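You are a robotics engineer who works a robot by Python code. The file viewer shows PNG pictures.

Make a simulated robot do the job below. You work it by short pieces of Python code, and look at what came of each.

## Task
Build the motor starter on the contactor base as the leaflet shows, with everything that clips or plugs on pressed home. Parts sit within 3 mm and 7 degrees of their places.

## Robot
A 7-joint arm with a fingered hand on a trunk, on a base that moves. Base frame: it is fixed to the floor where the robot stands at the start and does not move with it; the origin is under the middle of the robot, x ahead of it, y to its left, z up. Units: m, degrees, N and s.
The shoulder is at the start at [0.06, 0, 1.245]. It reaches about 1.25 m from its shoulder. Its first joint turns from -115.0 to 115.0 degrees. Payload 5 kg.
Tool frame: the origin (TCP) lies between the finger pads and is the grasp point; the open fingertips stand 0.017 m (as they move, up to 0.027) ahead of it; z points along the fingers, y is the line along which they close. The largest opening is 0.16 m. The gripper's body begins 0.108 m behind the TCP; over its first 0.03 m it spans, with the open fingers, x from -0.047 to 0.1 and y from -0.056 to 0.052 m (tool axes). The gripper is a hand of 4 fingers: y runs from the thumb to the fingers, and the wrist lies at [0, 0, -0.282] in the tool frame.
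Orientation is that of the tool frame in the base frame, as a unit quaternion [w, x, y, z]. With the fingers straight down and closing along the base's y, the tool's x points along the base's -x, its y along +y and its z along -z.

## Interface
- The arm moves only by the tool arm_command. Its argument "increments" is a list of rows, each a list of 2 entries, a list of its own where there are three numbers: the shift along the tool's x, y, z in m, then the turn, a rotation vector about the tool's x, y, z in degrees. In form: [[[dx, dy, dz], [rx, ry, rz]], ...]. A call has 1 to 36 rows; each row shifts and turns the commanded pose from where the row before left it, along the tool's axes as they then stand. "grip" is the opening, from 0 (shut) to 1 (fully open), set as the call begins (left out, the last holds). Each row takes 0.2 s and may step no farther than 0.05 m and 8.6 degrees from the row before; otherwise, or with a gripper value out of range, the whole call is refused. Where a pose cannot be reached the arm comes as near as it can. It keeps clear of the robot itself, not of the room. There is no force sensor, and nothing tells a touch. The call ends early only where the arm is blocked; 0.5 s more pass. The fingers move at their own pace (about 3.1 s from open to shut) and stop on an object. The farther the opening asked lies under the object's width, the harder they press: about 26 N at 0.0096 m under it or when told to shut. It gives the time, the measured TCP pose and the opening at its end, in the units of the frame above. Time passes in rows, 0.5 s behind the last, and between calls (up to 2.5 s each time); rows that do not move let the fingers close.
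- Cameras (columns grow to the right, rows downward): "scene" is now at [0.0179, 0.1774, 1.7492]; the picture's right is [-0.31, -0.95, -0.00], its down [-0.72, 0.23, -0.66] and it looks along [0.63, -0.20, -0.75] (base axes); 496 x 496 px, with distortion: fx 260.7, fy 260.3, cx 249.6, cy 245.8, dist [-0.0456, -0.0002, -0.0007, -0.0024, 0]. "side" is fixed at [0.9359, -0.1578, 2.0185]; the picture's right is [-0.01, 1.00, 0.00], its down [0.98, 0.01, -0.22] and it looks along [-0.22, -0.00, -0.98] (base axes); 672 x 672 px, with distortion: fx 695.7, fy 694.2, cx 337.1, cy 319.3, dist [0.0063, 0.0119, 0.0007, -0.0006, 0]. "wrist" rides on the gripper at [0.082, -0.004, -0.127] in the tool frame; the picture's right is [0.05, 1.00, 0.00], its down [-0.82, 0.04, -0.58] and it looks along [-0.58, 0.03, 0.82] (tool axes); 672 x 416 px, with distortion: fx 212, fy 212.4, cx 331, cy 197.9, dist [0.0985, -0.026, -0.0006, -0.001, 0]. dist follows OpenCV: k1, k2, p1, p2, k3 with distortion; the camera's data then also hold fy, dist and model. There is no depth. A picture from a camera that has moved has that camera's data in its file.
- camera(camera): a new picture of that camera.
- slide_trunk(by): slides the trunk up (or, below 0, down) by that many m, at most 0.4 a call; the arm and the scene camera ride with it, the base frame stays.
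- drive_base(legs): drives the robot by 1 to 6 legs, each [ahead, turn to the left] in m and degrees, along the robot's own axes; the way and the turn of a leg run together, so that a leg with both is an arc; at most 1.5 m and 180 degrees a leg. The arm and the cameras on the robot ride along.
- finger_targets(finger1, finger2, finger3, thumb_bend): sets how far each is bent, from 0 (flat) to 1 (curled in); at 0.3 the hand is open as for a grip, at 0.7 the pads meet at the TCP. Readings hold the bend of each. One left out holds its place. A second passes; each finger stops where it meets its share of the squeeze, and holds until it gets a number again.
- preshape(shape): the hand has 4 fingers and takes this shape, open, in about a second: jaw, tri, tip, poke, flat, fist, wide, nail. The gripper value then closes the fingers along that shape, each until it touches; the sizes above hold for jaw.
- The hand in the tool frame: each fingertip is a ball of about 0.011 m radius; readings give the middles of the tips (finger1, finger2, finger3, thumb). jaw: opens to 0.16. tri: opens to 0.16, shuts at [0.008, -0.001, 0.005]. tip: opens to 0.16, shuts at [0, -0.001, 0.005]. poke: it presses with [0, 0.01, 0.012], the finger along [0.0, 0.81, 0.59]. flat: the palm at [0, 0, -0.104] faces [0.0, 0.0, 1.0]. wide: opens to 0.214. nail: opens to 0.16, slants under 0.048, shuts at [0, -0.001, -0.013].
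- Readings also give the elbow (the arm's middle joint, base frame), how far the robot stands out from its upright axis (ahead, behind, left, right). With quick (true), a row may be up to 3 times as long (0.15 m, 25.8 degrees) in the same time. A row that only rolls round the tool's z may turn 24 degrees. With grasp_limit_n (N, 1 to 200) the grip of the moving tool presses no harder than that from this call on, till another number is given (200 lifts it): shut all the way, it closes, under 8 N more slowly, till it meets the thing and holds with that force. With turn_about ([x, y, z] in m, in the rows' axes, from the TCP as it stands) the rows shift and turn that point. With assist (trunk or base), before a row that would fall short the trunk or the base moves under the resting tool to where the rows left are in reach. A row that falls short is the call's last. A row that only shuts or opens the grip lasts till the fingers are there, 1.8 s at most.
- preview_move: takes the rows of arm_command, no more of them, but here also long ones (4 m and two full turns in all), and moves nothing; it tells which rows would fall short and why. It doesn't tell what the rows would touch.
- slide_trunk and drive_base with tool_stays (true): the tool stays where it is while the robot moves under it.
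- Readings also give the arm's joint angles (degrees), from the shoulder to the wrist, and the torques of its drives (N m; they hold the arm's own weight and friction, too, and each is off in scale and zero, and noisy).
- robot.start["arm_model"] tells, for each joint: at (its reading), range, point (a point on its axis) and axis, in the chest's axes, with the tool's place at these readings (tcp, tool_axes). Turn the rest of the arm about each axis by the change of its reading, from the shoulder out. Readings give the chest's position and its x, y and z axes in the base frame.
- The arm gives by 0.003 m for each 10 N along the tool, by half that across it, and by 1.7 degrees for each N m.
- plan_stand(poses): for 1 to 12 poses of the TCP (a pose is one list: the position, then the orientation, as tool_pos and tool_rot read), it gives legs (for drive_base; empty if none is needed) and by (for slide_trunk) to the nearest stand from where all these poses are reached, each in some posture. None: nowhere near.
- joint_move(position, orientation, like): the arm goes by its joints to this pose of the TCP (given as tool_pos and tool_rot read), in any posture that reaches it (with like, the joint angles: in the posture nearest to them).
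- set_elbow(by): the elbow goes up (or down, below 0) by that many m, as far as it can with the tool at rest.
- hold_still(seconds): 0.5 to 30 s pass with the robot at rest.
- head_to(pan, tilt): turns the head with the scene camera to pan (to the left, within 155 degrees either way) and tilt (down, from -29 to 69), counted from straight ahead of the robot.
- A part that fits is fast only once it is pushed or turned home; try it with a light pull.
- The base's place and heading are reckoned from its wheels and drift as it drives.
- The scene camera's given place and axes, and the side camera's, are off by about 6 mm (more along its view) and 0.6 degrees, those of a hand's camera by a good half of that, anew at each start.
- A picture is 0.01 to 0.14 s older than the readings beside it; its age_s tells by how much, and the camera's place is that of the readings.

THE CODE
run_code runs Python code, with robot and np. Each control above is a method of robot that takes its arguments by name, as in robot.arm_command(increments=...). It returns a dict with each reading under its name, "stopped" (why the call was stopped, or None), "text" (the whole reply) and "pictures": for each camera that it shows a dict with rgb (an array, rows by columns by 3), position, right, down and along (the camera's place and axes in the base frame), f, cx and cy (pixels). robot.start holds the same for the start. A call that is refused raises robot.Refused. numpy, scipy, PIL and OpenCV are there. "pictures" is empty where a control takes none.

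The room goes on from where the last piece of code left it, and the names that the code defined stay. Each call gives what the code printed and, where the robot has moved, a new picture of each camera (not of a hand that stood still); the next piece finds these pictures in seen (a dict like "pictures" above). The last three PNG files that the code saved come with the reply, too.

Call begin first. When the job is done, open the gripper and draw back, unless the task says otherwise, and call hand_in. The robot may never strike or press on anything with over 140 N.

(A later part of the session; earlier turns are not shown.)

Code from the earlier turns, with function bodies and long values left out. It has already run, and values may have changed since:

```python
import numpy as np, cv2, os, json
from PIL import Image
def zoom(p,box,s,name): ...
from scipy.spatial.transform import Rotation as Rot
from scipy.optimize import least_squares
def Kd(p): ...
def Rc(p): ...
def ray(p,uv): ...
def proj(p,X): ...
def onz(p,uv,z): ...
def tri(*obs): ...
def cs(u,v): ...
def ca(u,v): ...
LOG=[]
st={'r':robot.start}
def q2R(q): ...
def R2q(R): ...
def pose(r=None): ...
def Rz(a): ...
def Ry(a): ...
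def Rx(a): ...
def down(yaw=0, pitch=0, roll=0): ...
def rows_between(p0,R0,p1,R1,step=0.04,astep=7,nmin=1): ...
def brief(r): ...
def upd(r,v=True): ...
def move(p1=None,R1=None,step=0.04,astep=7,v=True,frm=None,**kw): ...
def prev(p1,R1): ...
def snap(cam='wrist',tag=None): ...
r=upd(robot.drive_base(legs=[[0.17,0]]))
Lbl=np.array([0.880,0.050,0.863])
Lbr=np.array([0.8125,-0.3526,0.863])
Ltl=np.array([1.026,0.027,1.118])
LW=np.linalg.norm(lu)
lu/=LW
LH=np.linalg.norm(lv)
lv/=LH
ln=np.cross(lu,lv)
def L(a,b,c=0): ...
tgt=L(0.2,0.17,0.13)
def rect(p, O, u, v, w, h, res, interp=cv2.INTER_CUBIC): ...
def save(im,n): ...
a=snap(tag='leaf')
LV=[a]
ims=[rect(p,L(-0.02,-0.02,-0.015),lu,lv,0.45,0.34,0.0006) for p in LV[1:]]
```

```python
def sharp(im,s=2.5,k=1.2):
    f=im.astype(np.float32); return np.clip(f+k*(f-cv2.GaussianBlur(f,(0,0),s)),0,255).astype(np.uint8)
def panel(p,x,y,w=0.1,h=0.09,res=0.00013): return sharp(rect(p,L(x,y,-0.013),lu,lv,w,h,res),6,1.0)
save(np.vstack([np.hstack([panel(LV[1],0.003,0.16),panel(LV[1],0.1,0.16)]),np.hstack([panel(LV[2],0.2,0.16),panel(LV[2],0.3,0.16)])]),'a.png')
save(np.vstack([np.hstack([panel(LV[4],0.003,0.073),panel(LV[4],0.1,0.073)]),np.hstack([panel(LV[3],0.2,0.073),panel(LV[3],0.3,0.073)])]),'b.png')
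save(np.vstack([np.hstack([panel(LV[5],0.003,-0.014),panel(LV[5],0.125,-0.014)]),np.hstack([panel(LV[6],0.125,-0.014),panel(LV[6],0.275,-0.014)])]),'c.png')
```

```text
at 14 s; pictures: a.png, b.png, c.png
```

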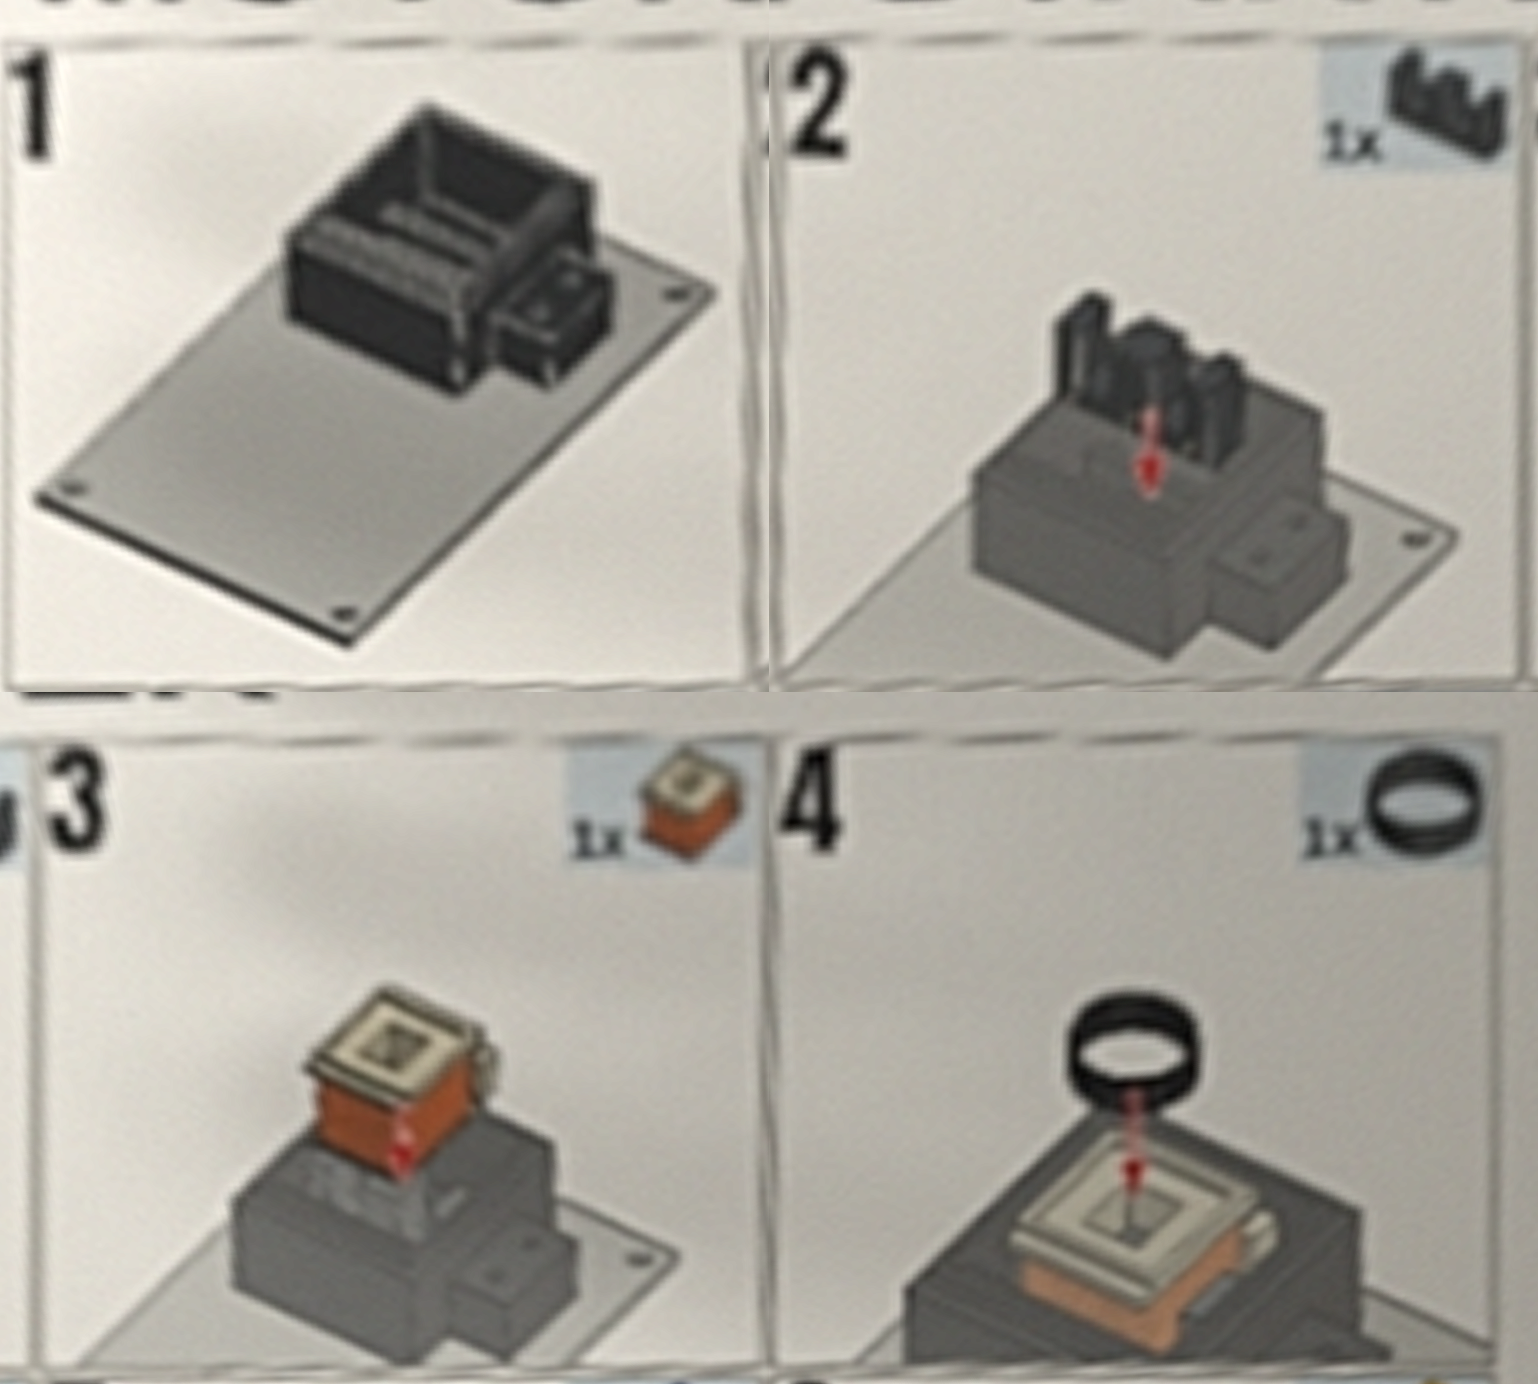

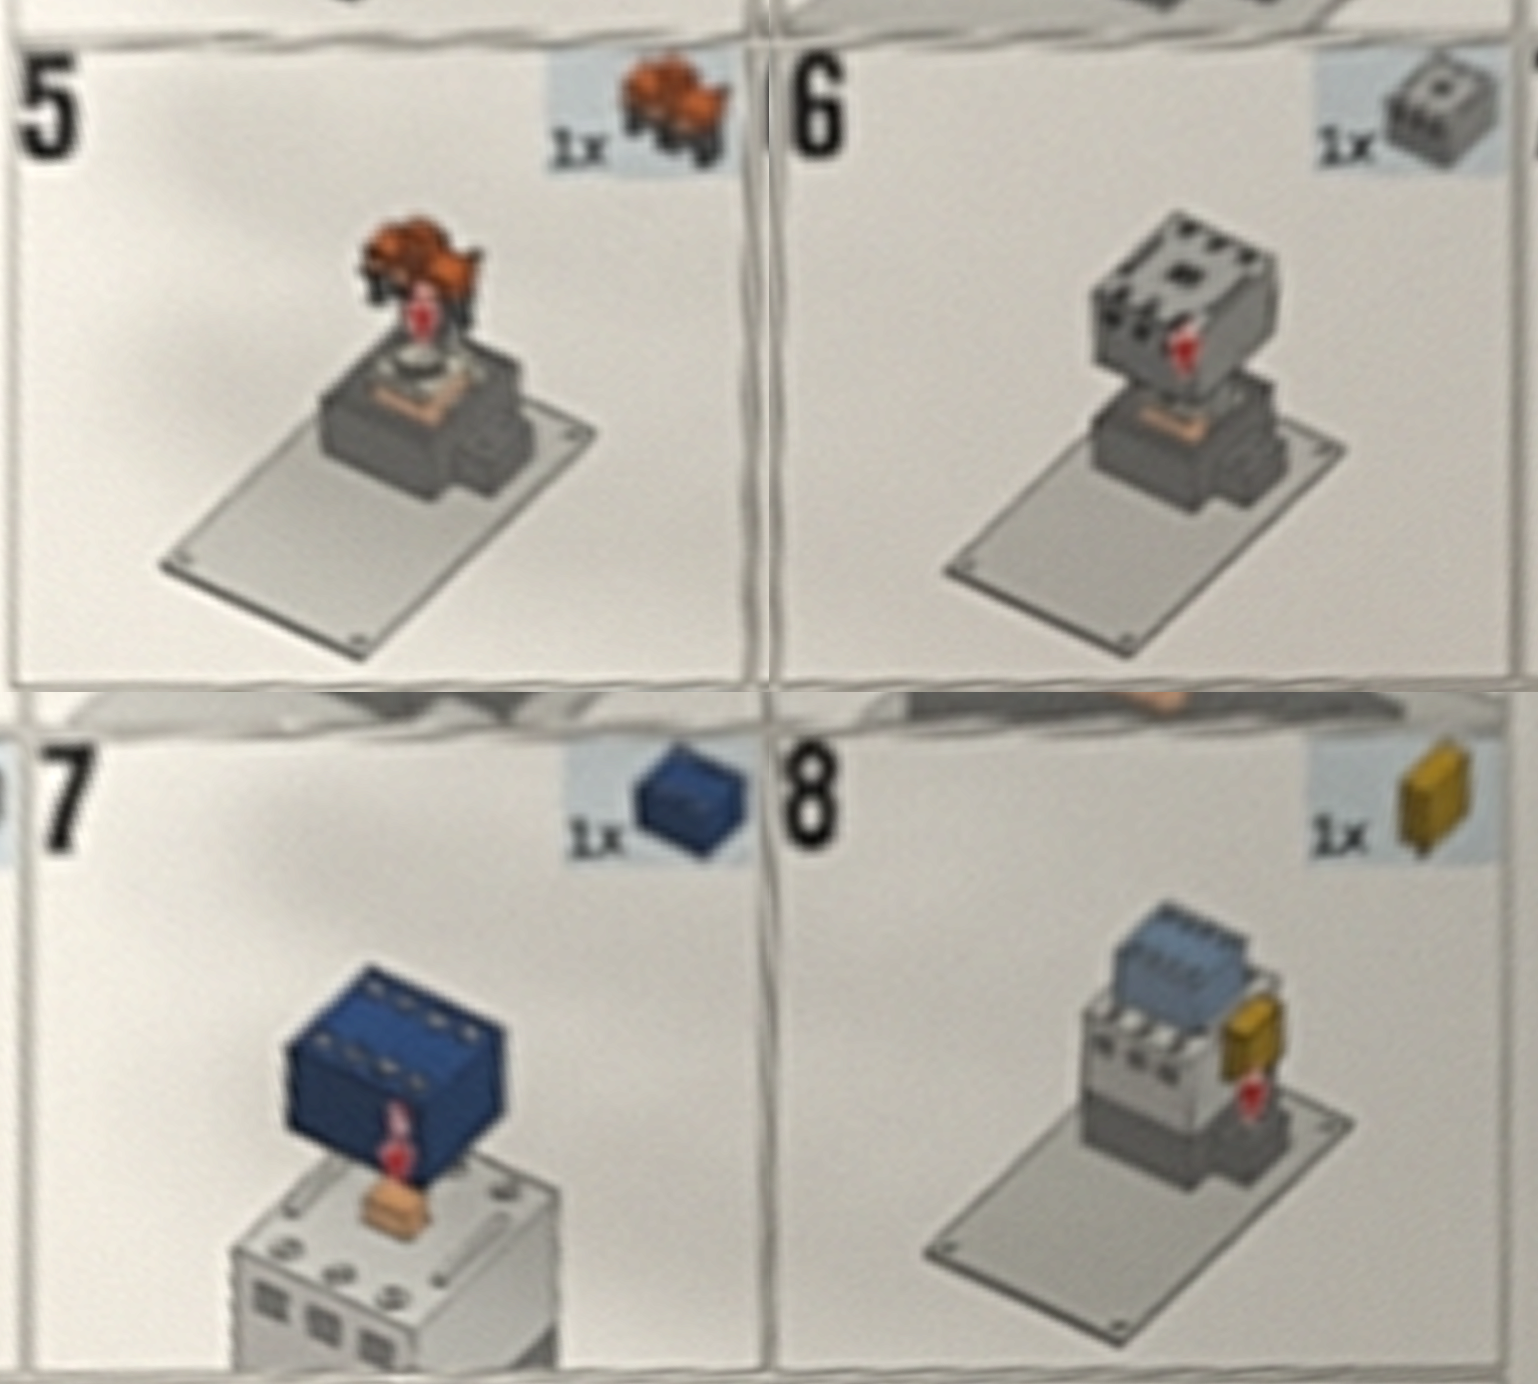

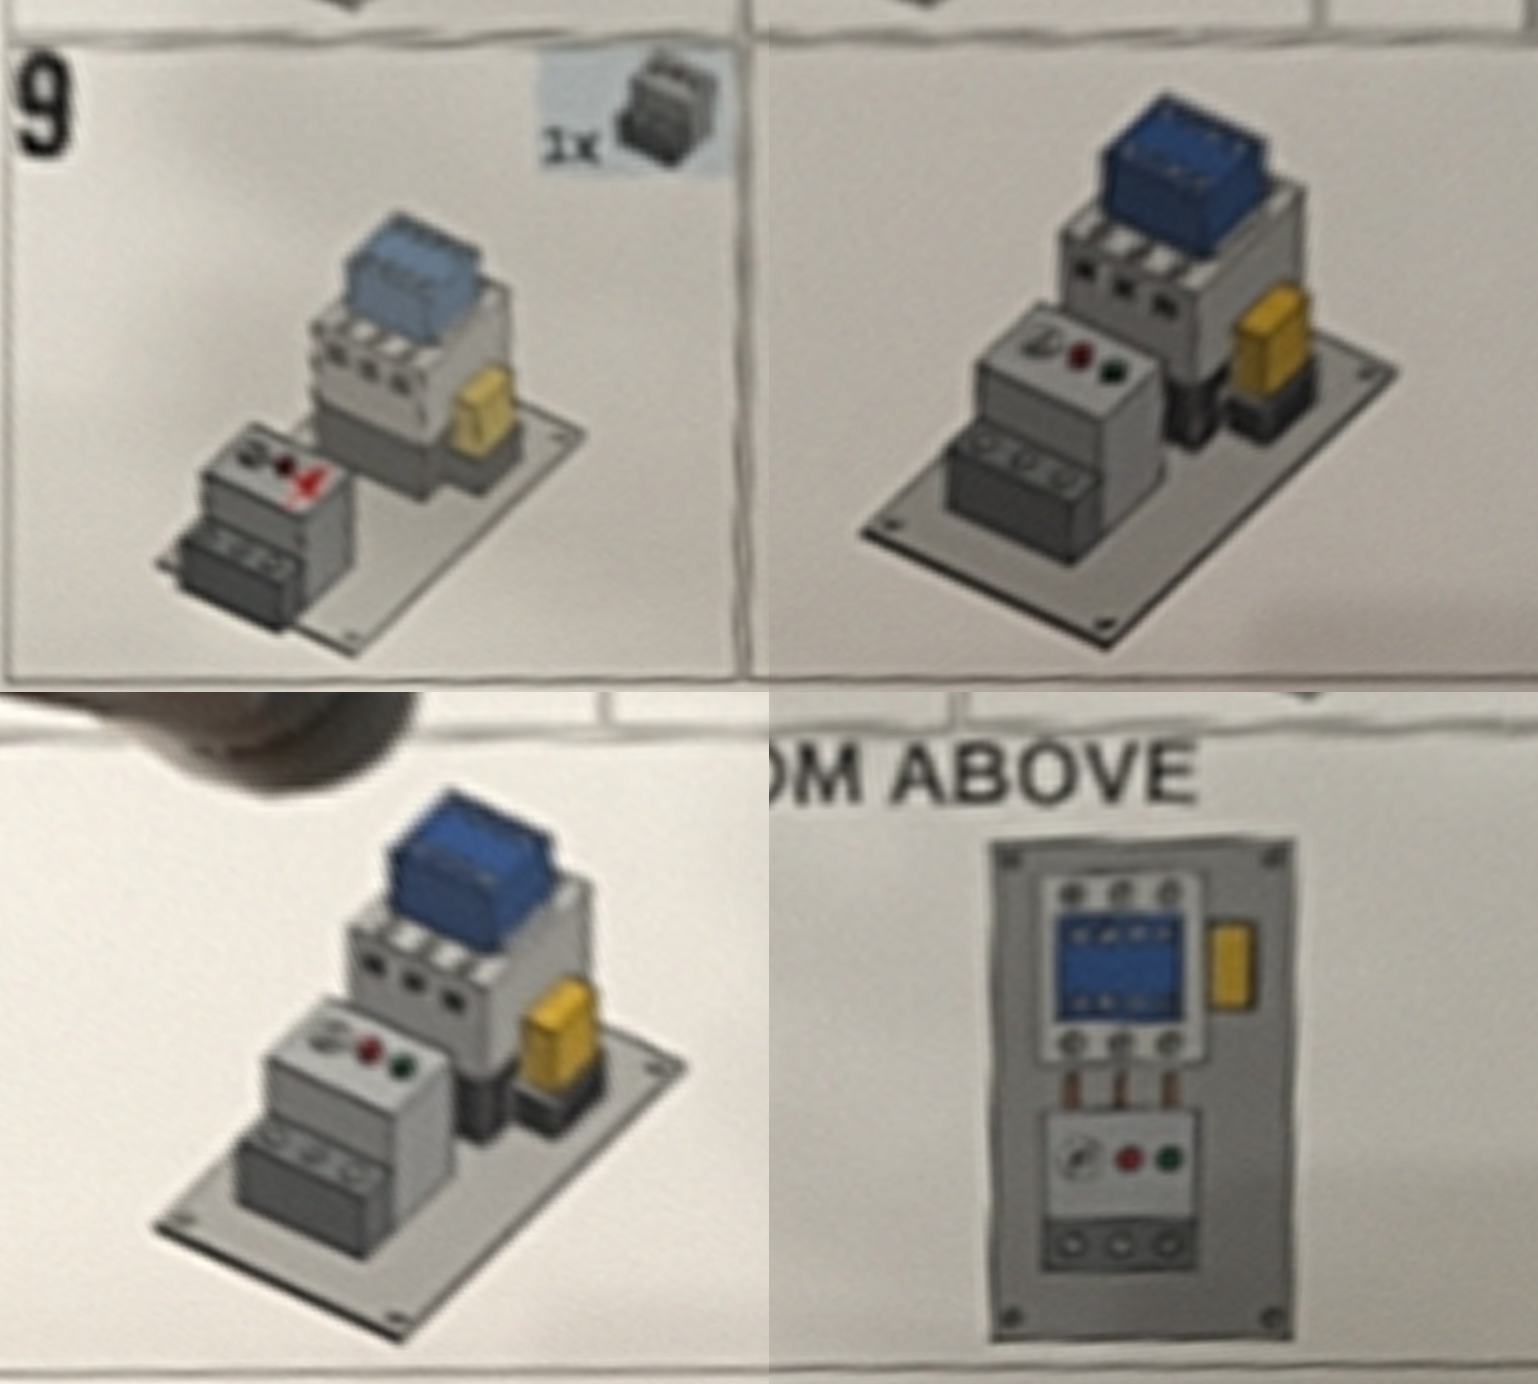

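```python
move([0.76,-0.25,1.03],down(-9.4,20))
BV=[]
B0=np.array([0.745,-0.25,0.86])
def look(target,yaw,pitch,dist=0.09,dx=0.05,roll=0,tag=None,v=False):
    R=down(yaw,pitch,roll)
    p=np.array(target)-R@np.array([dx,0,dist])
    move(p,R,v=v)
    r=st['r']
    if r['stopped']: print('STOP',r['stopped'])
    robot.hold_still(seconds=0.5); 
    r=upd(robot.hold_still(seconds=0.5),False)
    return snap(tag=tag)
for yaw,pitch,dist,dx in [(-9.4,0,0.09,0.04),(-9.4,30,0.1,0.03),(-50,10,0.1,0.04),(-99,0,0.1,0.04),(30,10,0.1,0.04),(80,0,0.1,0.04)]:
    BV.append(look(B0,yaw,pitch,dist,dx,tag='base',v=True))
def grid(ims,n):
    ims=list(ims)
    while len(ims)%n: ims.append(np.zeros_like(ims[0]))
    return np.vstack([np.hstack(ims[i:i+n]) for i in range(0,len(ims),n)])
save(grid([p['rgb'][::-1,::-1] for p in BV],2),'a.png')
```

```text
t 15.9 pos [ 0.7624 -0.2478  1.0311] z [ 0.338 -0.054 -0.94 ] yaw -9.5 w 0.1601 stop None q [48.6, 25.7, 23.2, 128.5, -20.7, 9.3, -89.3]
  err mm [2.4 2.2 1.1] deg [ 0.16 -0.02 -0.13]
t 17.0 pos [ 0.7828 -0.2592  0.949 ] z [-0.006 -0.003 -1.   ] yaw -9.5 w 0.1601 stop None q [38.8, 39.6, 17.0, 112.1, -21.6, 31.7, -87.3]
  err mm [-1.7 -2.7 -1. ] deg [-0.2   0.36 -0.12]
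t 19.6 pos [ 0.7227 -0.2461  0.9625] z [ 0.501 -0.078 -0.862] yaw -9.4 w 0.1601 stop None q [39.8, 31.0, 7.6, 139.2, -26.0, -19.7, -87.8]
  err mm [ 1.4 -0.   0.9] deg [ 0.23 -0.49 -0.03]
t 22.4 pos [ 0.7585 -0.2666  0.9646] z [ 0.106 -0.137 -0.985] yaw -49.9 w 0.1601 stop None q [16.5, 33.3, -9.9, 121.5, 2.7, 16.7, -66.9]
  err mm [-0.7  0.3 -0.8] deg [-0.24  0.36  0.07]
t 25.4 pos [ 0.74   -0.2924  0.9616] z [ 0.003  0.005 -1.   ] yaw -99.3 w 0.1601 stop None q [16.8, 36.6, -16.5, 115.8, 20.2, 30.4, -38.4]
  err mm [ 1.3 -2.9  1.6] deg [ 0.31 -0.19 -0.33]
t 30.6 pos [ 0.7631 -0.2386  0.9661] z [ 0.149  0.084 -0.985] yaw 30.5 w 0.1601 stop None q [48.8, 36.1, 24.7, 120.2, -16.1, 21.8, -134.6]
  err mm [-1.   0.4  0.7] deg [-0.24  0.06  0.48]
t 33.6 pos [ 0.7528 -0.2095  0.9586] z [ 0.003 -0.003 -1.   ] yaw 80.1 w 0.1601 stop None q [48.5, 38.7, 32.2, 119.5, -38.9, 32.3, -158.1]
  err mm [ 0.9  1.1 -1.4] deg [-0.18 -0.15  0.1 ]
at 35 s; pictures: scene, wrist, side, a.png
```

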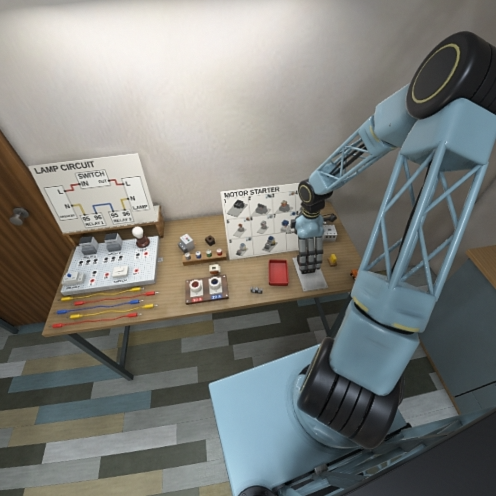

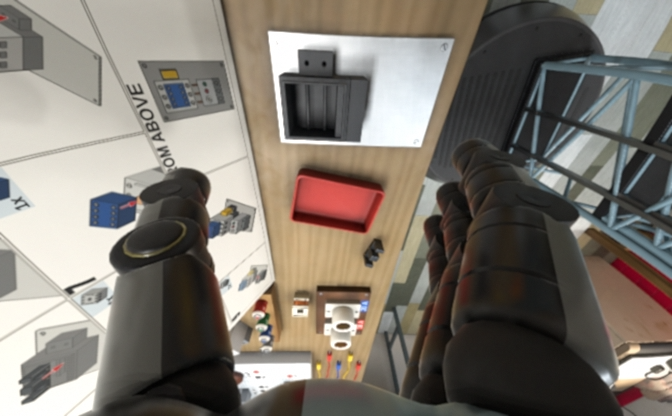

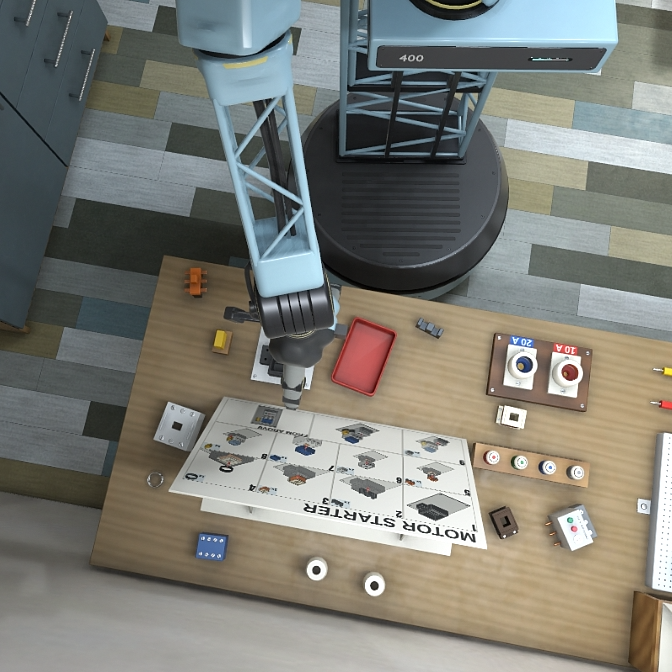

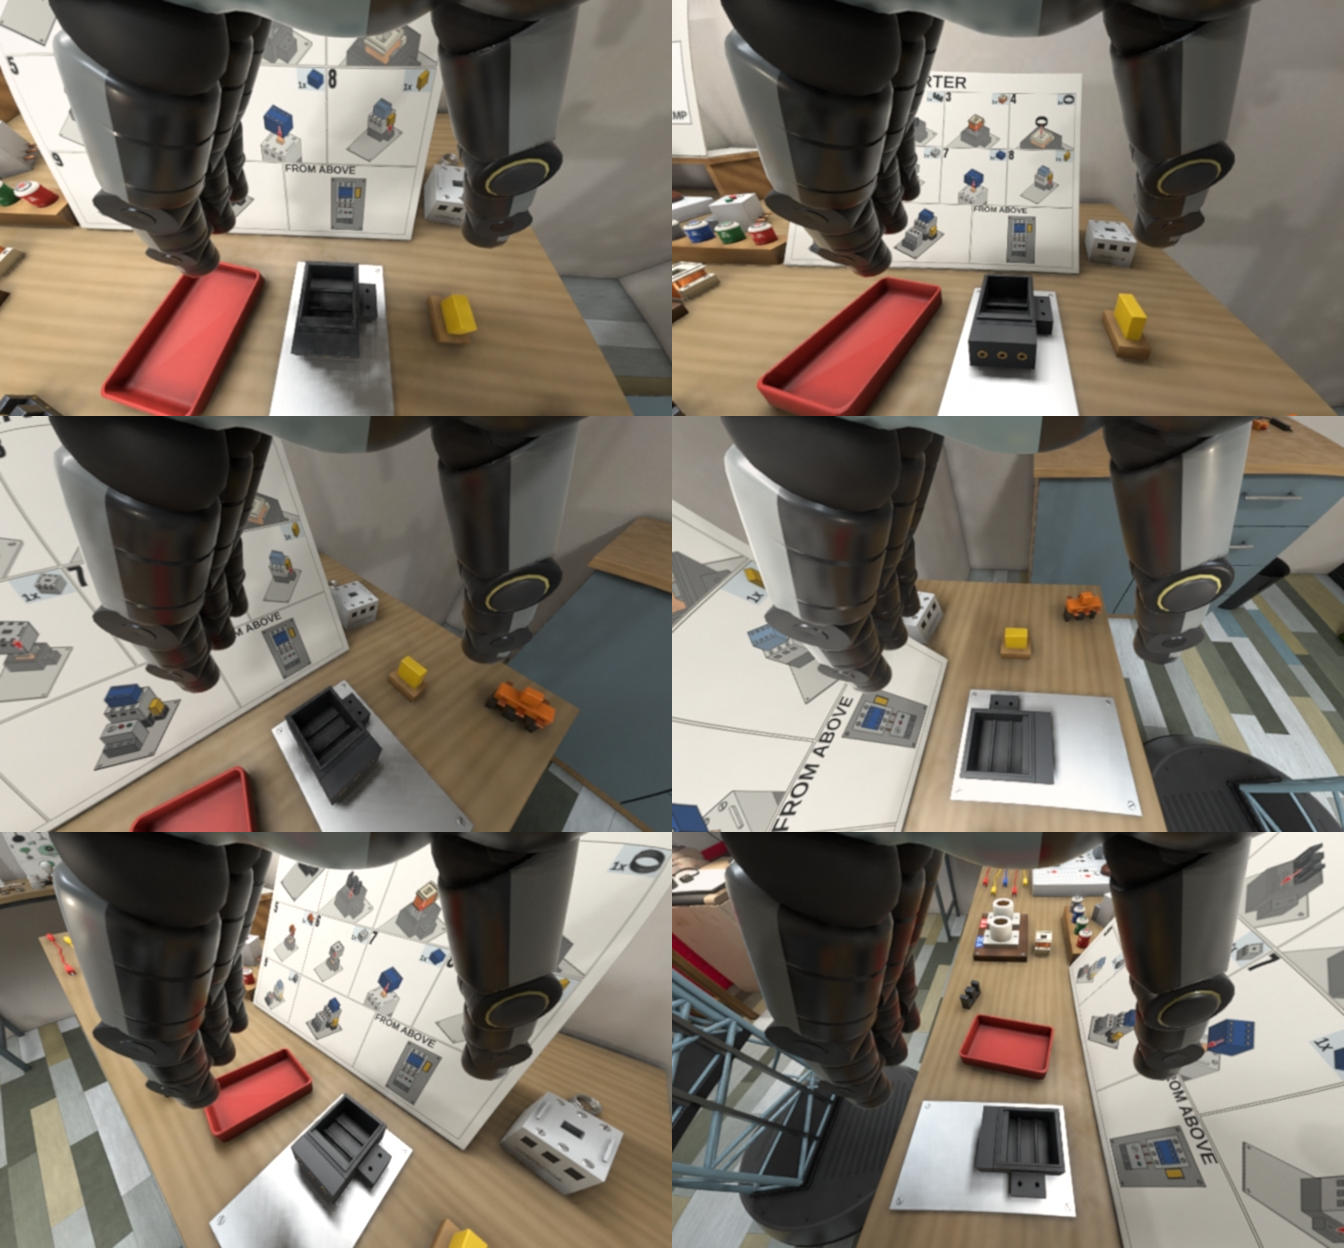

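```python
# nominal hand-eye from the pictures
Ts=[];Rs=[]
for p in LOG:
    tp,tR=p['tool']; Ts.append(tR.T@(p['position']-tp)); Rs.append(Rot.from_matrix(tR.T@Rc(p)))
HT0=np.mean(Ts,0); HR0=Rot.concatenate(Rs).mean().as_matrix(); print(HT0,np.std(Ts,0));print(HR0)
mask=np.full((416,672),255,np.uint8)
cv2.fillPoly(mask,[np.array([(80,416),(100,250),(130,185),(165,160),(215,165),(245,385),(330,370),(395,380),(420,210),(435,175),(450,135),(490,132),(585,190),(635,416)])],0)
MASKJ=mask
def gray(im): return cv2.cvtColor(im,cv2.COLOR_RGB2GRAY).astype(np.float32)
def cam(p,he=None,d=None):
    q=dict(p); R=Rc(p); o=np.array(p['position'])
    if he is not None:
        o=o+R@he[:3]; R=R@Rot.from_rotvec(he[3:6]).as_matrix()
    if d is not None:
        tp=p['tool'][0]; dR=Rot.from_rotvec(d[3:6]).as_matrix(); o=tp+dR@(o-tp)+d[:3]; R=dR@R
    q['position']=o;q['right'],q['down'],q['along']=R.T
    return q
def patch(p,X,u,v,n,res,msk=MASKJ):
    a,b=np.meshgrid((np.arange(n)-(n-1)/2)*res,-(np.arange(n)-(n-1)/2)*res)
    Y=(X+a[...,None]*u+b[...,None]*v).reshape(-1,3)
    c=(Y-p['position'])@Rc(p)
    if c[:,2].min()<0.03 or (np.hypot(c[:,0],c[:,1])/c[:,2]).max()>1.55: return None
    uv=proj(p,Y).reshape(n,n,2).astype(np.float32)
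    if uv[...,0].min()<1 or uv[...,0].max()>670 or uv[...,1].min()<1 or uv[...,1].max()>414: return None
    if msk is not None and msk[uv[...,1].astype(int),uv[...,0].astype(int)].min()==0: return None
    if 'g' not in p: p['g']=gray(p['rgb'])
    return cv2.remap(p['g'],uv[...,0],uv[...,1],cv2.INTER_CUBIC)
def subpix(m):
    _,mx,_,(x,y)=cv2.minMaxLoc(m)
    if x==0 or y==0 or x==m.shape[1]-1 or y==m.shape[0]-1: return None
    f=lambda a,b,c:0.5*(a-c)/(a-2*b+c)
    return x+f(*m[y,x-1:x+2]),y+f(*m[y-1:y+2,x]),mx
for p in LOG: p['g']=gray(p['rgb'])
# feature places on the leaflet
feats=[]
for p in LV[1:]:
    im=rect(p,L(0,-0.01,-0.013),lu,lv,0.41,0.3,0.0005)
    pts=cv2.goodFeaturesToTrack(cv2.GaussianBlur(gray(im),(0,0),1.5),150,0.05,24,blockSize=15)[:,0]
    for x,y in pts:
        ab=np.array([(x+.5)*0.0005,-0.01+(600-y-.5)*0.0005])
        if not(0.005<ab[0]<0.40 and -0.005<ab[1]<0.27):continue
        if patch(p,L(*ab,-0.013),lu,lv,41,0.0005) is None: continue
        if all(np.linalg.norm(ab-f[0])>0.012 for f in feats): feats.append((ab,p['i']))
print(len(feats))
def match(feats,cams,planeX,u,v,S):
    obs=[]
    for k,(ab,ri) in enumerate(feats):
        X=planeX(k)
        T=patch(cams[ri],X,u,v,35,0.0005)
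        if T is None: continue
        for i,c in cams.items():
            if i==ri: obs.append((k,i,*proj(c,X))); continue
            if np.linalg.norm(X-c['position'])>0.36: continue
            I=patch(c,X,u,v,35+2*S,0.0005)
            if I is None: continue
            s=subpix(cv2.matchTemplate(I,T,cv2.TM_CCOEFF_NORMED))
            if s is None or s[2]<0.88: continue
            obs.append((k,i,*proj(c,X+u*(s[0]-S)*0.0005-v*(s[1]-S)*0.0005)))
    return np.array(obs)
cams={p['i']:p for p in LOG}
obs=match(feats,cams,lambda k:L(*feats[k][0],-0.013),lu,lv,14)
print(len(obs),np.bincount(obs[:,1].astype(int)))
```

```text
[ 0.0812 -0.0038 -0.1277] [0.0012 0.0006 0.0012]
[[ 0.0516 -0.8153 -0.5768]
 [ 0.9987  0.0418  0.0302]
 [-0.0005 -0.5776  0.8163]]
136
531 [73 63 27 61 76 90 47 15 32 16  5 26]
at 35 s; pictures: none, as the robot has not moved
```

```python
for p,t,r in zip(LOG,Ts,Rs): print(p['i'],t.round(4),np.degrees((r*Rot.from_matrix(HR0).inv()).as_rotvec()).round(2),p['age_s'])
from scipy.sparse import lil_matrix
def ba(obs,feats,views,sp=0.0005,sr=np.radians(0.1),x0=None):
    nv=len(views);nf=len(feats);vi={v:j for j,v in enumerate(views)}
    ks=obs[:,0].astype(int);iv=obs[:,1].astype(int)
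    def pts(x):
        ab=x[9+6*nv:].reshape(nf,2); c=x[6]+x[7]*(ab[:,0]-0.2)+x[8]*(ab[:,1]-0.15)
        return Lbl+ab[:,:1]*lu+ab[:,1:]*lv+c[:,None]*ln
    def f(x):
        X=pts(x);res=np.zeros((len(obs),2))
        for v in views:
            m=iv==v
            if m.any(): res[m]=proj(cam(LOG[v],x[:6],x[9+6*vi[v]:15+6*vi[v]]),X[ks[m]])-obs[m,2:]
        d=x[9:9+6*nv].reshape(nv,6)
        return np.r_[res.ravel()/0.25,(d[:,:3]/sp).ravel(),(d[:,3:]/sr).ravel(),x[:3]/0.004,x[3:6]/0.007,(x[9+6*nv:]-xi[9+6*nv:])/0.05]
    xi=np.r_[np.zeros(6),-0.013,0,0,np.zeros(6*nv),np.array([a[0] for a in feats]).ravel()]
    s=least_squares(f,xi if x0 is None else x0,loss='soft_l1',f_scale=2,x_scale=0.001,max_nfev=25)
    C=np.linalg.inv(s.jac.T@s.jac)
    return s,pts(s.x),np.sqrt(np.diag(C))
views=list(range(len(LOG)))
s,XL,sd=ba(obs,feats,views)
print('he',s.x[:3]*1000,np.degrees(s.x[3:6]),'sd',sd[:3]*1000,np.degrees(sd[3:6]),'plane',s.x[6:9])
print('rms px',np.sqrt(np.mean((s.fun[:2*len(obs)]*0.25)**2)))
d=s.x[9:9+6*len(views)].reshape(-1,6);print(np.c_[d[:,:3]*1000,np.degrees(d[:,3:])].round(2))
```

```text
0 [ 0.08   -0.0042 -0.1263] [ 0.02  0.01 -0.05] 0.11
1 [ 0.0816 -0.0039 -0.1286] [-0.11  0.09 -0.24] 0.103
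2 [ 0.0816 -0.0043 -0.1254] [-0.17  0.    0.02] 0.108
3 [ 0.0815 -0.0031 -0.1277] [ 0.07 -0.02  0.08] 0.11
4 [ 0.08   -0.0036 -0.1286] [-0.02  0.02 -0.05] 0.115
5 [ 0.0805 -0.004  -0.1273] [ 0.09 -0.04  0.07] 0.118
6 [ 0.0796 -0.0046 -0.1283] [ 0.05  0.11 -0.  ] 0.089
7 [ 0.0815 -0.0042 -0.1293] [-0.   -0.12  0.15] 0.102
8 [ 0.0816 -0.0027 -0.1278] [ 0.03 -0.04 -0.06] 0.092
9 [ 0.0828 -0.0028 -0.1299] [ 0.07  0.02 -0.  ] 0.1
10 [ 0.0837 -0.0043 -0.1267] [-0.03 -0.11 -0.05] 0.108
11 [ 0.0798 -0.0035 -0.1263] [0.01 0.1  0.05] 0.089
12 [ 0.0821 -0.0044 -0.1278] [ 0.01 -0.01  0.09] 0.097
he [ 2.2677 -2.9137  3.193 ] [0.2507 0.3062 0.1015] sd [0.5843 0.6896 0.5087] [0.0965 0.0878 0.0794] plane [-0.0248 -0.007   0.0036]
rms px 0.7638685049540207
[[-1.11 -0.31  0.03  0.05  0.01 -0.02]
 [ 1.5  -0.02 -1.11  0.02  0.02 -0.08]
 [-1.64 -0.18  1.11 -0.01  0.02 -0.01]
 [ 1.05 -0.54 -0.13 -0.   -0.02  0.02]
 [ 0.2   0.34  0.01 -0.03 -0.04 -0.05]
 [ 0.03 -0.74 -0.03 -0.01  0.01  0.09]
 [-0.   -0.54  0.13  0.04 -0.05 -0.07]
 [-0.96  1.18 -0.65 -0.    0.06  0.1 ]
 [ 1.03 -0.63  0.53  0.   -0.04 -0.07]
 [ 0.48  0.22 -0.33  0.04 -0.01 -0.02]
 [ 0.39 -0.06  0.61  0.01 -0.06 -0.03]
 [-0.94  0.27  0.63  0.   -0.01  0.2 ]
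 [-0.   -0.    0.    0.    0.    0.  ]]
at 35 s; pictures: none, as the robot has not moved
```

```python
for i in range(5):
    r=upd(robot.hold_still(seconds=0.5),False); tp,tR=pose()
    p=robot.camera(camera='wrist')['pictures']['wrist']
    print(r['t'],tp,r['tool_rot'],p['position'],p['along'],tR.T@(p['position']-tp),r['chest position'])
print(seen['wrist']['position'])
e=(s.fun[:2*len(obs)]*0.25).reshape(-1,2); print(np.percentile(np.linalg.norm(e,axis=1),[25,50,75,90,95,99]))
for v in views:
    m=obs[:,1]==v
    if m.any(): print(v,np.median(np.linalg.norm(e[m],axis=1)).round(2),end='; ')
```

```text
35.1 [ 0.7528 -0.21    0.9585] [0.0, -0.643, 0.766, -0.002] [ 0.7426 -0.2912  1.0865] [ 0.0735  0.5708 -0.8178] [ 0.0821 -0.0044 -0.1278] [0.1724, 0.0015, 1.2444]
35.6 [ 0.7528 -0.21    0.9585] [0.0, -0.643, 0.766, -0.002] [ 0.7426 -0.2912  1.0865] [ 0.0735  0.5708 -0.8178] [ 0.0821 -0.0044 -0.1278] [0.1724, 0.0015, 1.2444]
36.1 [ 0.7528 -0.21    0.9585] [0.0, -0.643, 0.766, -0.002] [ 0.7426 -0.2912  1.0865] [ 0.0735  0.5708 -0.8178] [ 0.0821 -0.0044 -0.1278] [0.1724, 0.0015, 1.2444]
36.6 [ 0.7528 -0.21    0.9585] [0.0, -0.643, 0.766, -0.002] [ 0.7426 -0.2912  1.0865] [ 0.0735  0.5708 -0.8178] [ 0.0821 -0.0044 -0.1278] [0.1724, 0.0015, 1.2444]
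37.1 [ 0.7528 -0.21    0.9585] [0.0, -0.643, 0.766, -0.002] [ 0.7426 -0.2912  1.0865] [ 0.0735  0.5708 -0.8178] [ 0.0821 -0.0044 -0.1278] [0.1724, 0.0015, 1.2444]
[ 0.7426 -0.2912  1.0865]
[0.038  0.0626 0.1026 0.1471 0.1818 0.4285]
0 0.05; 1 0.05; 2 0.08; 3 0.06; 4 0.05; 5 0.06; 6 0.08; 7 0.12; 8 0.11; 9 0.06; 10 0.07; 11 0.12;
at 37 s; pictures: scene, wrist, side
```

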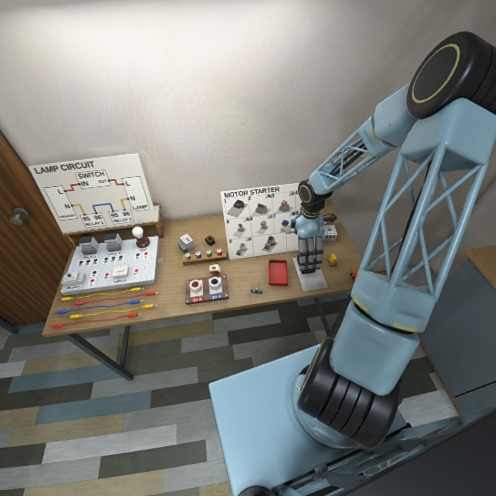

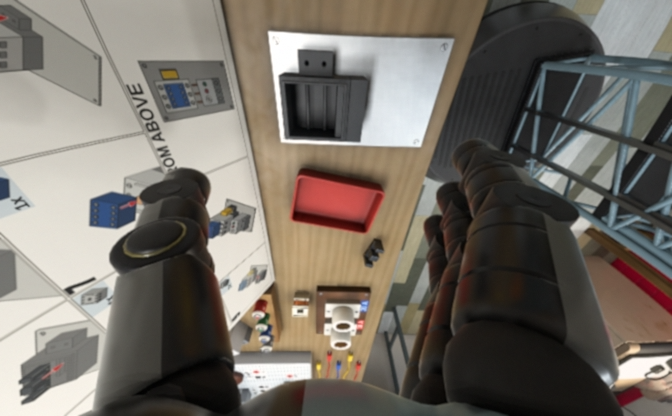

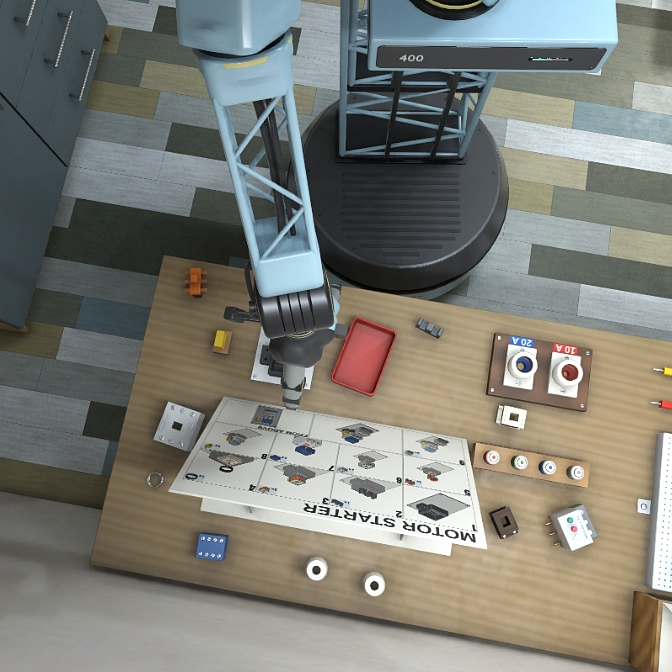

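```python
def fuse(p):
    # average the camera's own reading with the one that follows from the tool reading
    if p.get('fused'): return p
    tp,tR=p['tool']; p['raw']=(np.array(p['position']),Rc(p))
    o=0.5*(p['position']+tp+tR@HT0); R=Rot.from_matrix([Rc(p),tR@HR0]).mean(weights=[1,0.6]).as_matrix()
    p['position']=o;p['right'],p['down'],p['along']=R.T;p['fused']=True;return p
HT0=np.array([0.0816,-0.0038,-0.1274])
for p in LOG: fuse(p)
obs=obs[np.linalg.norm(e,axis=1)<0.5]
s,XL,sd=ba(obs,feats,views,sp=0.0006,sr=np.radians(0.07))
print('he',s.x[:3]*1000,np.degrees(s.x[3:6]),'sd',sd[:3]*1000,np.degrees(sd[3:6]),'plane',s.x[6:9])
d=s.x[9:9+6*len(views)].reshape(-1,6);print(np.c_[d[:,:3]*1000,np.degrees(d[:,3:])].round(2))
HE=s.x[:6].copy()
CAM={v:cam(LOG[v],HE,d[v]) for v in views}
ex=np.array([1.,0,0]);ey=np.array([0,1.,0]);ez=np.array([0,0,1.])
def top(p,c,z,w,res,yaw=-9.4,h=None):
    h=h or w; R=Rz(yaw); u=-R[:,1];v=R[:,0]
    return rect(p,np.array([c[0],c[1],z])-u*w/2-v*h/2,u,v,w,h,res)
save(grid([top(CAM[i],(0.72,-0.25),0.845,0.25,0.0005) for i in range(7,13)],3),'a.png')
```

```text
he [-0.1035  0.2661  1.3899] [ 0.1984  0.2998 -0.036 ] sd [0.9328 1.2387 0.8005] [0.0874 0.0794 0.091 ] plane [-0.02   -0.0059  0.0049]
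[[-0.21 -0.97 -0.62  0.03 -0.   -0.02]
 [ 0.47 -0.88 -1.91 -0.04  0.04 -0.01]
 [-1.37  0.25 -0.08  0.01  0.01 -0.  ]
 [ 1.12  0.07  0.03  0.01 -0.02 -0.01]
 [ 0.07 -0.88  0.5  -0.04 -0.02 -0.04]
 [ 0.53 -2.61  0.49 -0.01  0.    0.05]
 [ 0.74 -0.96  1.64  0.02 -0.03 -0.04]
 [-3.65  1.56  0.15  0.02 -0.    0.02]
 [ 1.06 -0.07  0.72  0.   -0.02 -0.  ]
 [ 0.13  0.8   0.45  0.06 -0.03 -0.01]
 [ 1.06 -0.1   0.81  0.   -0.03 -0.  ]
 [-4.1   0.82 -0.3  -0.02  0.01  0.08]
 [ 0.    0.   -0.    0.    0.    0.  ]]
at 37 s; pictures: a.png
```

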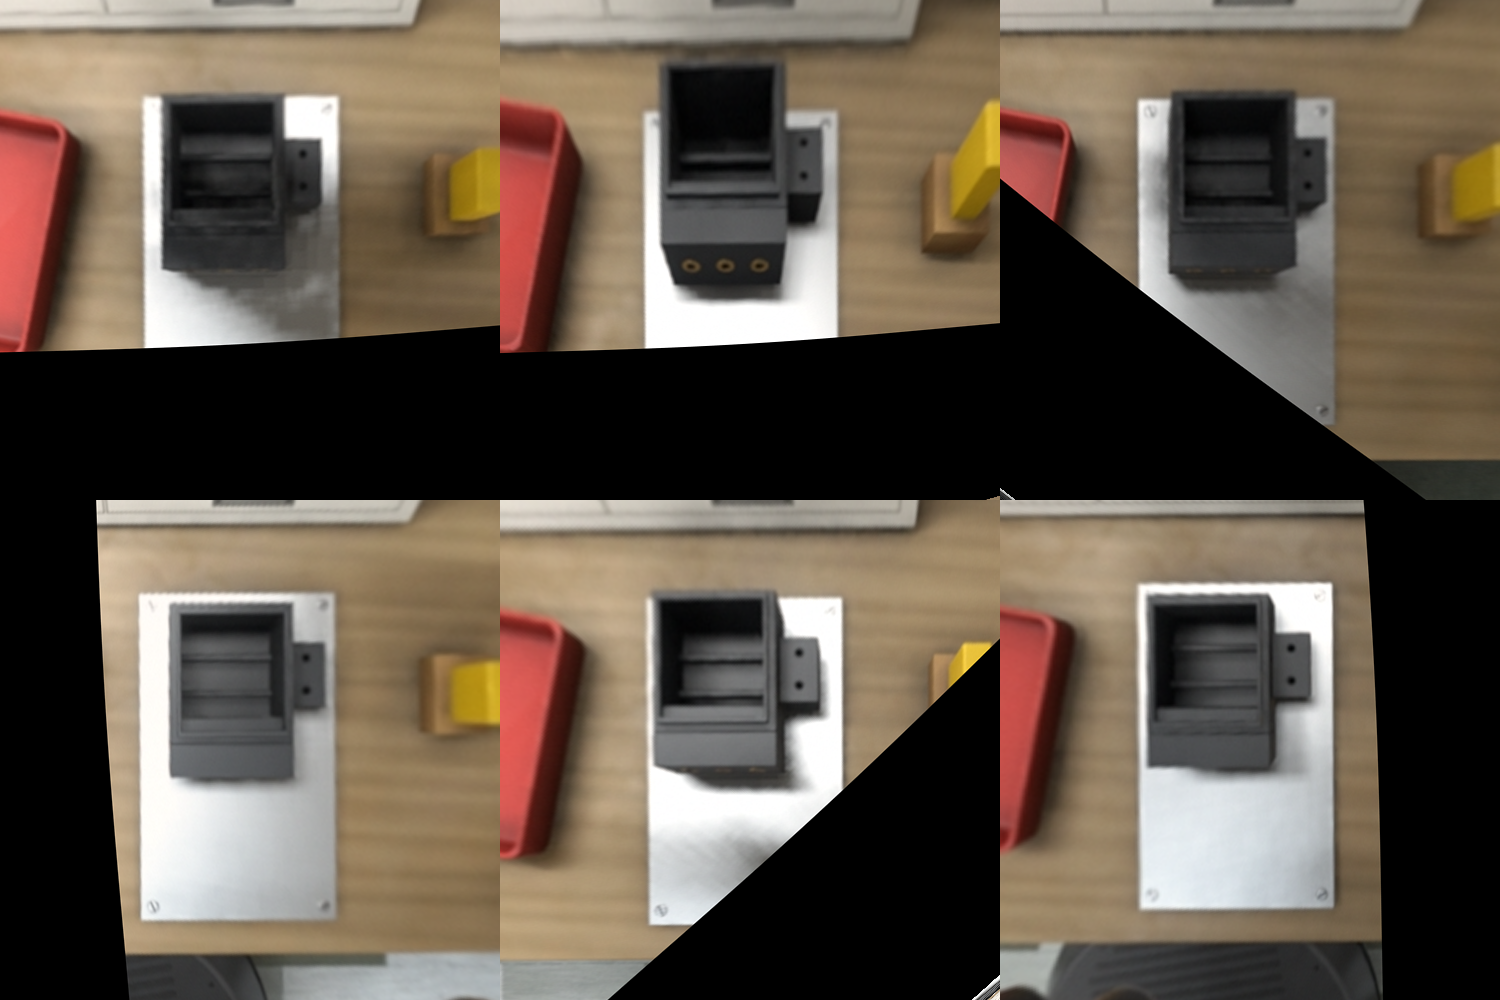

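```python
# generic map: points with normal frame + reference view
class Pt: pass
PTS=[]
for k,(ab,ri) in enumerate(feats):
    q=Pt();q.X=XL[k].copy();q.u=lu;q.v=lv;q.ref=ri;q.plane=0;q.n=35;q.res=0.0005;q.obs={}
    for o in obs[obs[:,0]==k]: q.obs[int(o[1])]=(o[2:].copy(),np.eye(2)/0.12)
    if len(q.obs)>=2 and ri in q.obs: PTS.append(q)
TU=-Rz(-9.4)[:,1];TV=Rz(-9.4)[:,0]
def addpt(X,ref,n=31,res=0.0005,plane=None,u=TU,v=TV):
    q=Pt();q.X=np.array(X,float);q.u=u;q.v=v;q.ref=ref;q.plane=plane;q.n=n;q.res=res
    q.obs={ref:(proj(CAM[ref],q.X),np.eye(2)/0.12)};PTS.append(q);return q
def refX(q):
    c=CAM[q.ref];r=ray(c,q.obs[q.ref][0]);nn=np.cross(q.u,q.v)
    return c['position']+r*((q.X-c['position'])@nn)/(r@nn)
def track(q,c,S=10,thr=0.85,msk=MASKJ,maxd=0.4):
    X=refX(q)
    vv=c['position']-X;dist=np.linalg.norm(vv)
    if dist>maxd or vv@np.cross(q.u,q.v)/dist<0.35: return None
    I=patch(c,X,q.u,q.v,q.n+2*S,q.res,msk)
    if I is None: return None
    T=patch(CAM[q.ref],X,q.u,q.v,q.n,q.res,None)
    if T is None: return None
    s=subpix(cv2.matchTemplate(I,T,cv2.TM_CCOEFF_NORMED))
    if s is None or s[2]<thr: return None
    return proj(c,X+q.u*(s[0]-S)*q.res-q.v*(s[1]-S)*q.res),s[2]
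DV={v:np.zeros(6) for v in views}
PL={0:[L(0.2,0.15,-0.02),lu.copy(),lv.copy(),ln.copy()]}
def BA(it=6,sp=0.0006,sr=np.radians(0.07),vs=None,verbose=True):
    global HE
    vs=vs or sorted(DV); vi={v:6+6*j for j,v in enumerate(vs)}; pi={k:6+6*len(vs)+3*j for j,k in enumerate(PL)}
    pts=[q for q in PTS if sum(v in vi for v in q.obs)>=2]
    n0=6+6*len(vs)+3*len(PL);N=n0+3*len(pts)
    for t in range(it):
        H=np.zeros((N,N));g=np.zeros(N);errs={}
        for v in vs:
            ks=[k for k,q in enumerate(pts) if v in q.obs]
            idx=np.r_[0:6,vi[v]:vi[v]+6]
            w=np.r_[np.full(3,1/sp**2),np.full(3,1/sr**2)]
            H[idx[6:],idx[6:]]+=w;g[idx[6:]]+=w*DV[v]
            if not ks: continue
            X=np.array([pts[k].X for k in ks]);x=np.r_[HE,DV[v]]
            F=lambda x,X:proj(cam(LOG[v],x[:6],x[6:]),X)
            f0=F(x,X);J=np.stack([(F(x+1e-6*np.eye(12)[j],X)-f0)/1e-6 for j in range(12)]+[(F(x,X+1e-6*np.eye(3)[j])-f0)/1e-6 for j in range(3)],-1)
            errs[v]=[]
            for j,k in enumerate(ks):
                uv,W=pts[k].obs[v];r=W@(f0[j]-uv);Jk=W@J[j];errs[v].append(np.linalg.norm(f0[j]-uv))
                w=1/(1+(r@r)/(9 if t>1 else 400));ii=np.r_[idx,n0+3*k:n0+3*k+3]
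                H[np.ix_(ii,ii)]+=w*Jk.T@Jk;g[ii]+=w*Jk.T@r
        for k,q in enumerate(pts):
            ii=np.arange(n0+3*k,n0+3*k+3);H[ii,ii]+=1/0.05**2
            if q.plane is not None:
                O,u,v,n=PL[q.plane];dd=q.X-O;Jk=np.r_[n,-1,-dd@u,-dd@v]/0.0001;r=dd@n/0.0001;ii=np.r_[ii,pi[q.plane]:pi[q.plane]+3]
                H[np.ix_(ii,ii)]+=np.outer(Jk,Jk);g[ii]+=Jk*r
        w=np.r_[np.full(3,1/0.004**2),np.full(3,1/0.007**2)];H[range(6),range(6)]+=w;g[:6]+=w*HE
        for k in PL: H[range(pi[k],pi[k]+3),range(pi[k],pi[k]+3)]+=1e2
        dx=-np.linalg.solve(H,g);HE=HE+dx[:6]
        for v in vs: DV[v]=DV[v]+dx[vi[v]:vi[v]+6]
        for k,q in enumerate(pts): q.X=q.X+dx[n0+3*k:n0+3*k+3]
        for k in PL:
            O,u,v,n=PL[k];a=dx[pi[k]:pi[k]+3];u=u+a[1]*n;v=v+a[2]*n;O=O+a[0]*n;n=np.cross(u,v);n/=np.linalg.norm(n);u/=np.linalg.norm(u);PL[k]=[O,u,np.cross(n,u),n]
    for v in DV: CAM[v]=cam(LOG[v],HE,DV[v])
    sd=np.sqrt(np.diag(np.linalg.inv(H))[:6])
    print('he',(HE[:3]*1000).round(2),np.degrees(HE[3:]).round(3),'sd',(sd[:3]*1000).round(2),np.degrees(sd[3:]).round(3),'step',np.abs(dx).max())
    if verbose:
        for v in vs: print(v,len(errs.get(v,[])),np.median(errs.get(v,[0])).round(2),(DV[v][:3]*1000).round(1),np.degrees(DV[v][3:]).round(2))
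BA(8)
save(grid([top(CAM[i],(0.72,-0.25),0.845,0.25,0.0005) for i in range(7,13)],3),'a.png')
```

```text
he [ 2.56 -4.16  3.61] [0.275 0.341 0.055] sd [0.46 0.53 0.44] [0.067 0.063 0.066] step 5.024655966783094e-08
0 73 0.04 [-0.6 -0.4 -0. ] [ 0.04 -0.01 -0.02]
1 63 0.05 [ 1.   0.8 -1.2] [-0.03  0.06 -0.01]
2 27 0.06 [-1.2 -0.4  0.3] [ 0.02 -0.   -0.01]
3 60 0.05 [ 0.7 -0.4 -0.4] [ 0.02 -0.02 -0.02]
4 76 0.05 [0.  1.  0.4] [-0.04 -0.03 -0.04]
5 78 0.06 [-0.1 -0.6 -0.3] [0.01 0.02 0.06]
6 46 0.06 [-0.3 -1.2  0.4] [ 0.04 -0.02 -0.06]
7 14 0.04 [-0.4  0.5 -0.1] [0.01 0.01 0.01]
8 32 0.08 [ 0.9 -0.6  0.5] [ 0.   -0.   -0.02]
9 15 0.04 [0.5 0.3 0.2] [ 0.03 -0.03  0.02]
10 5 0.03 [-0.2  0.1  0.2] [-0.02 -0.    0.02]
11 24 0.07 [-0.4  0.8 -0. ] [-0.02  0.01  0.1 ]
12 0 0.0 [0. 0. 0.] [0. 0. 0.]
at 37 s; pictures: a.png
```

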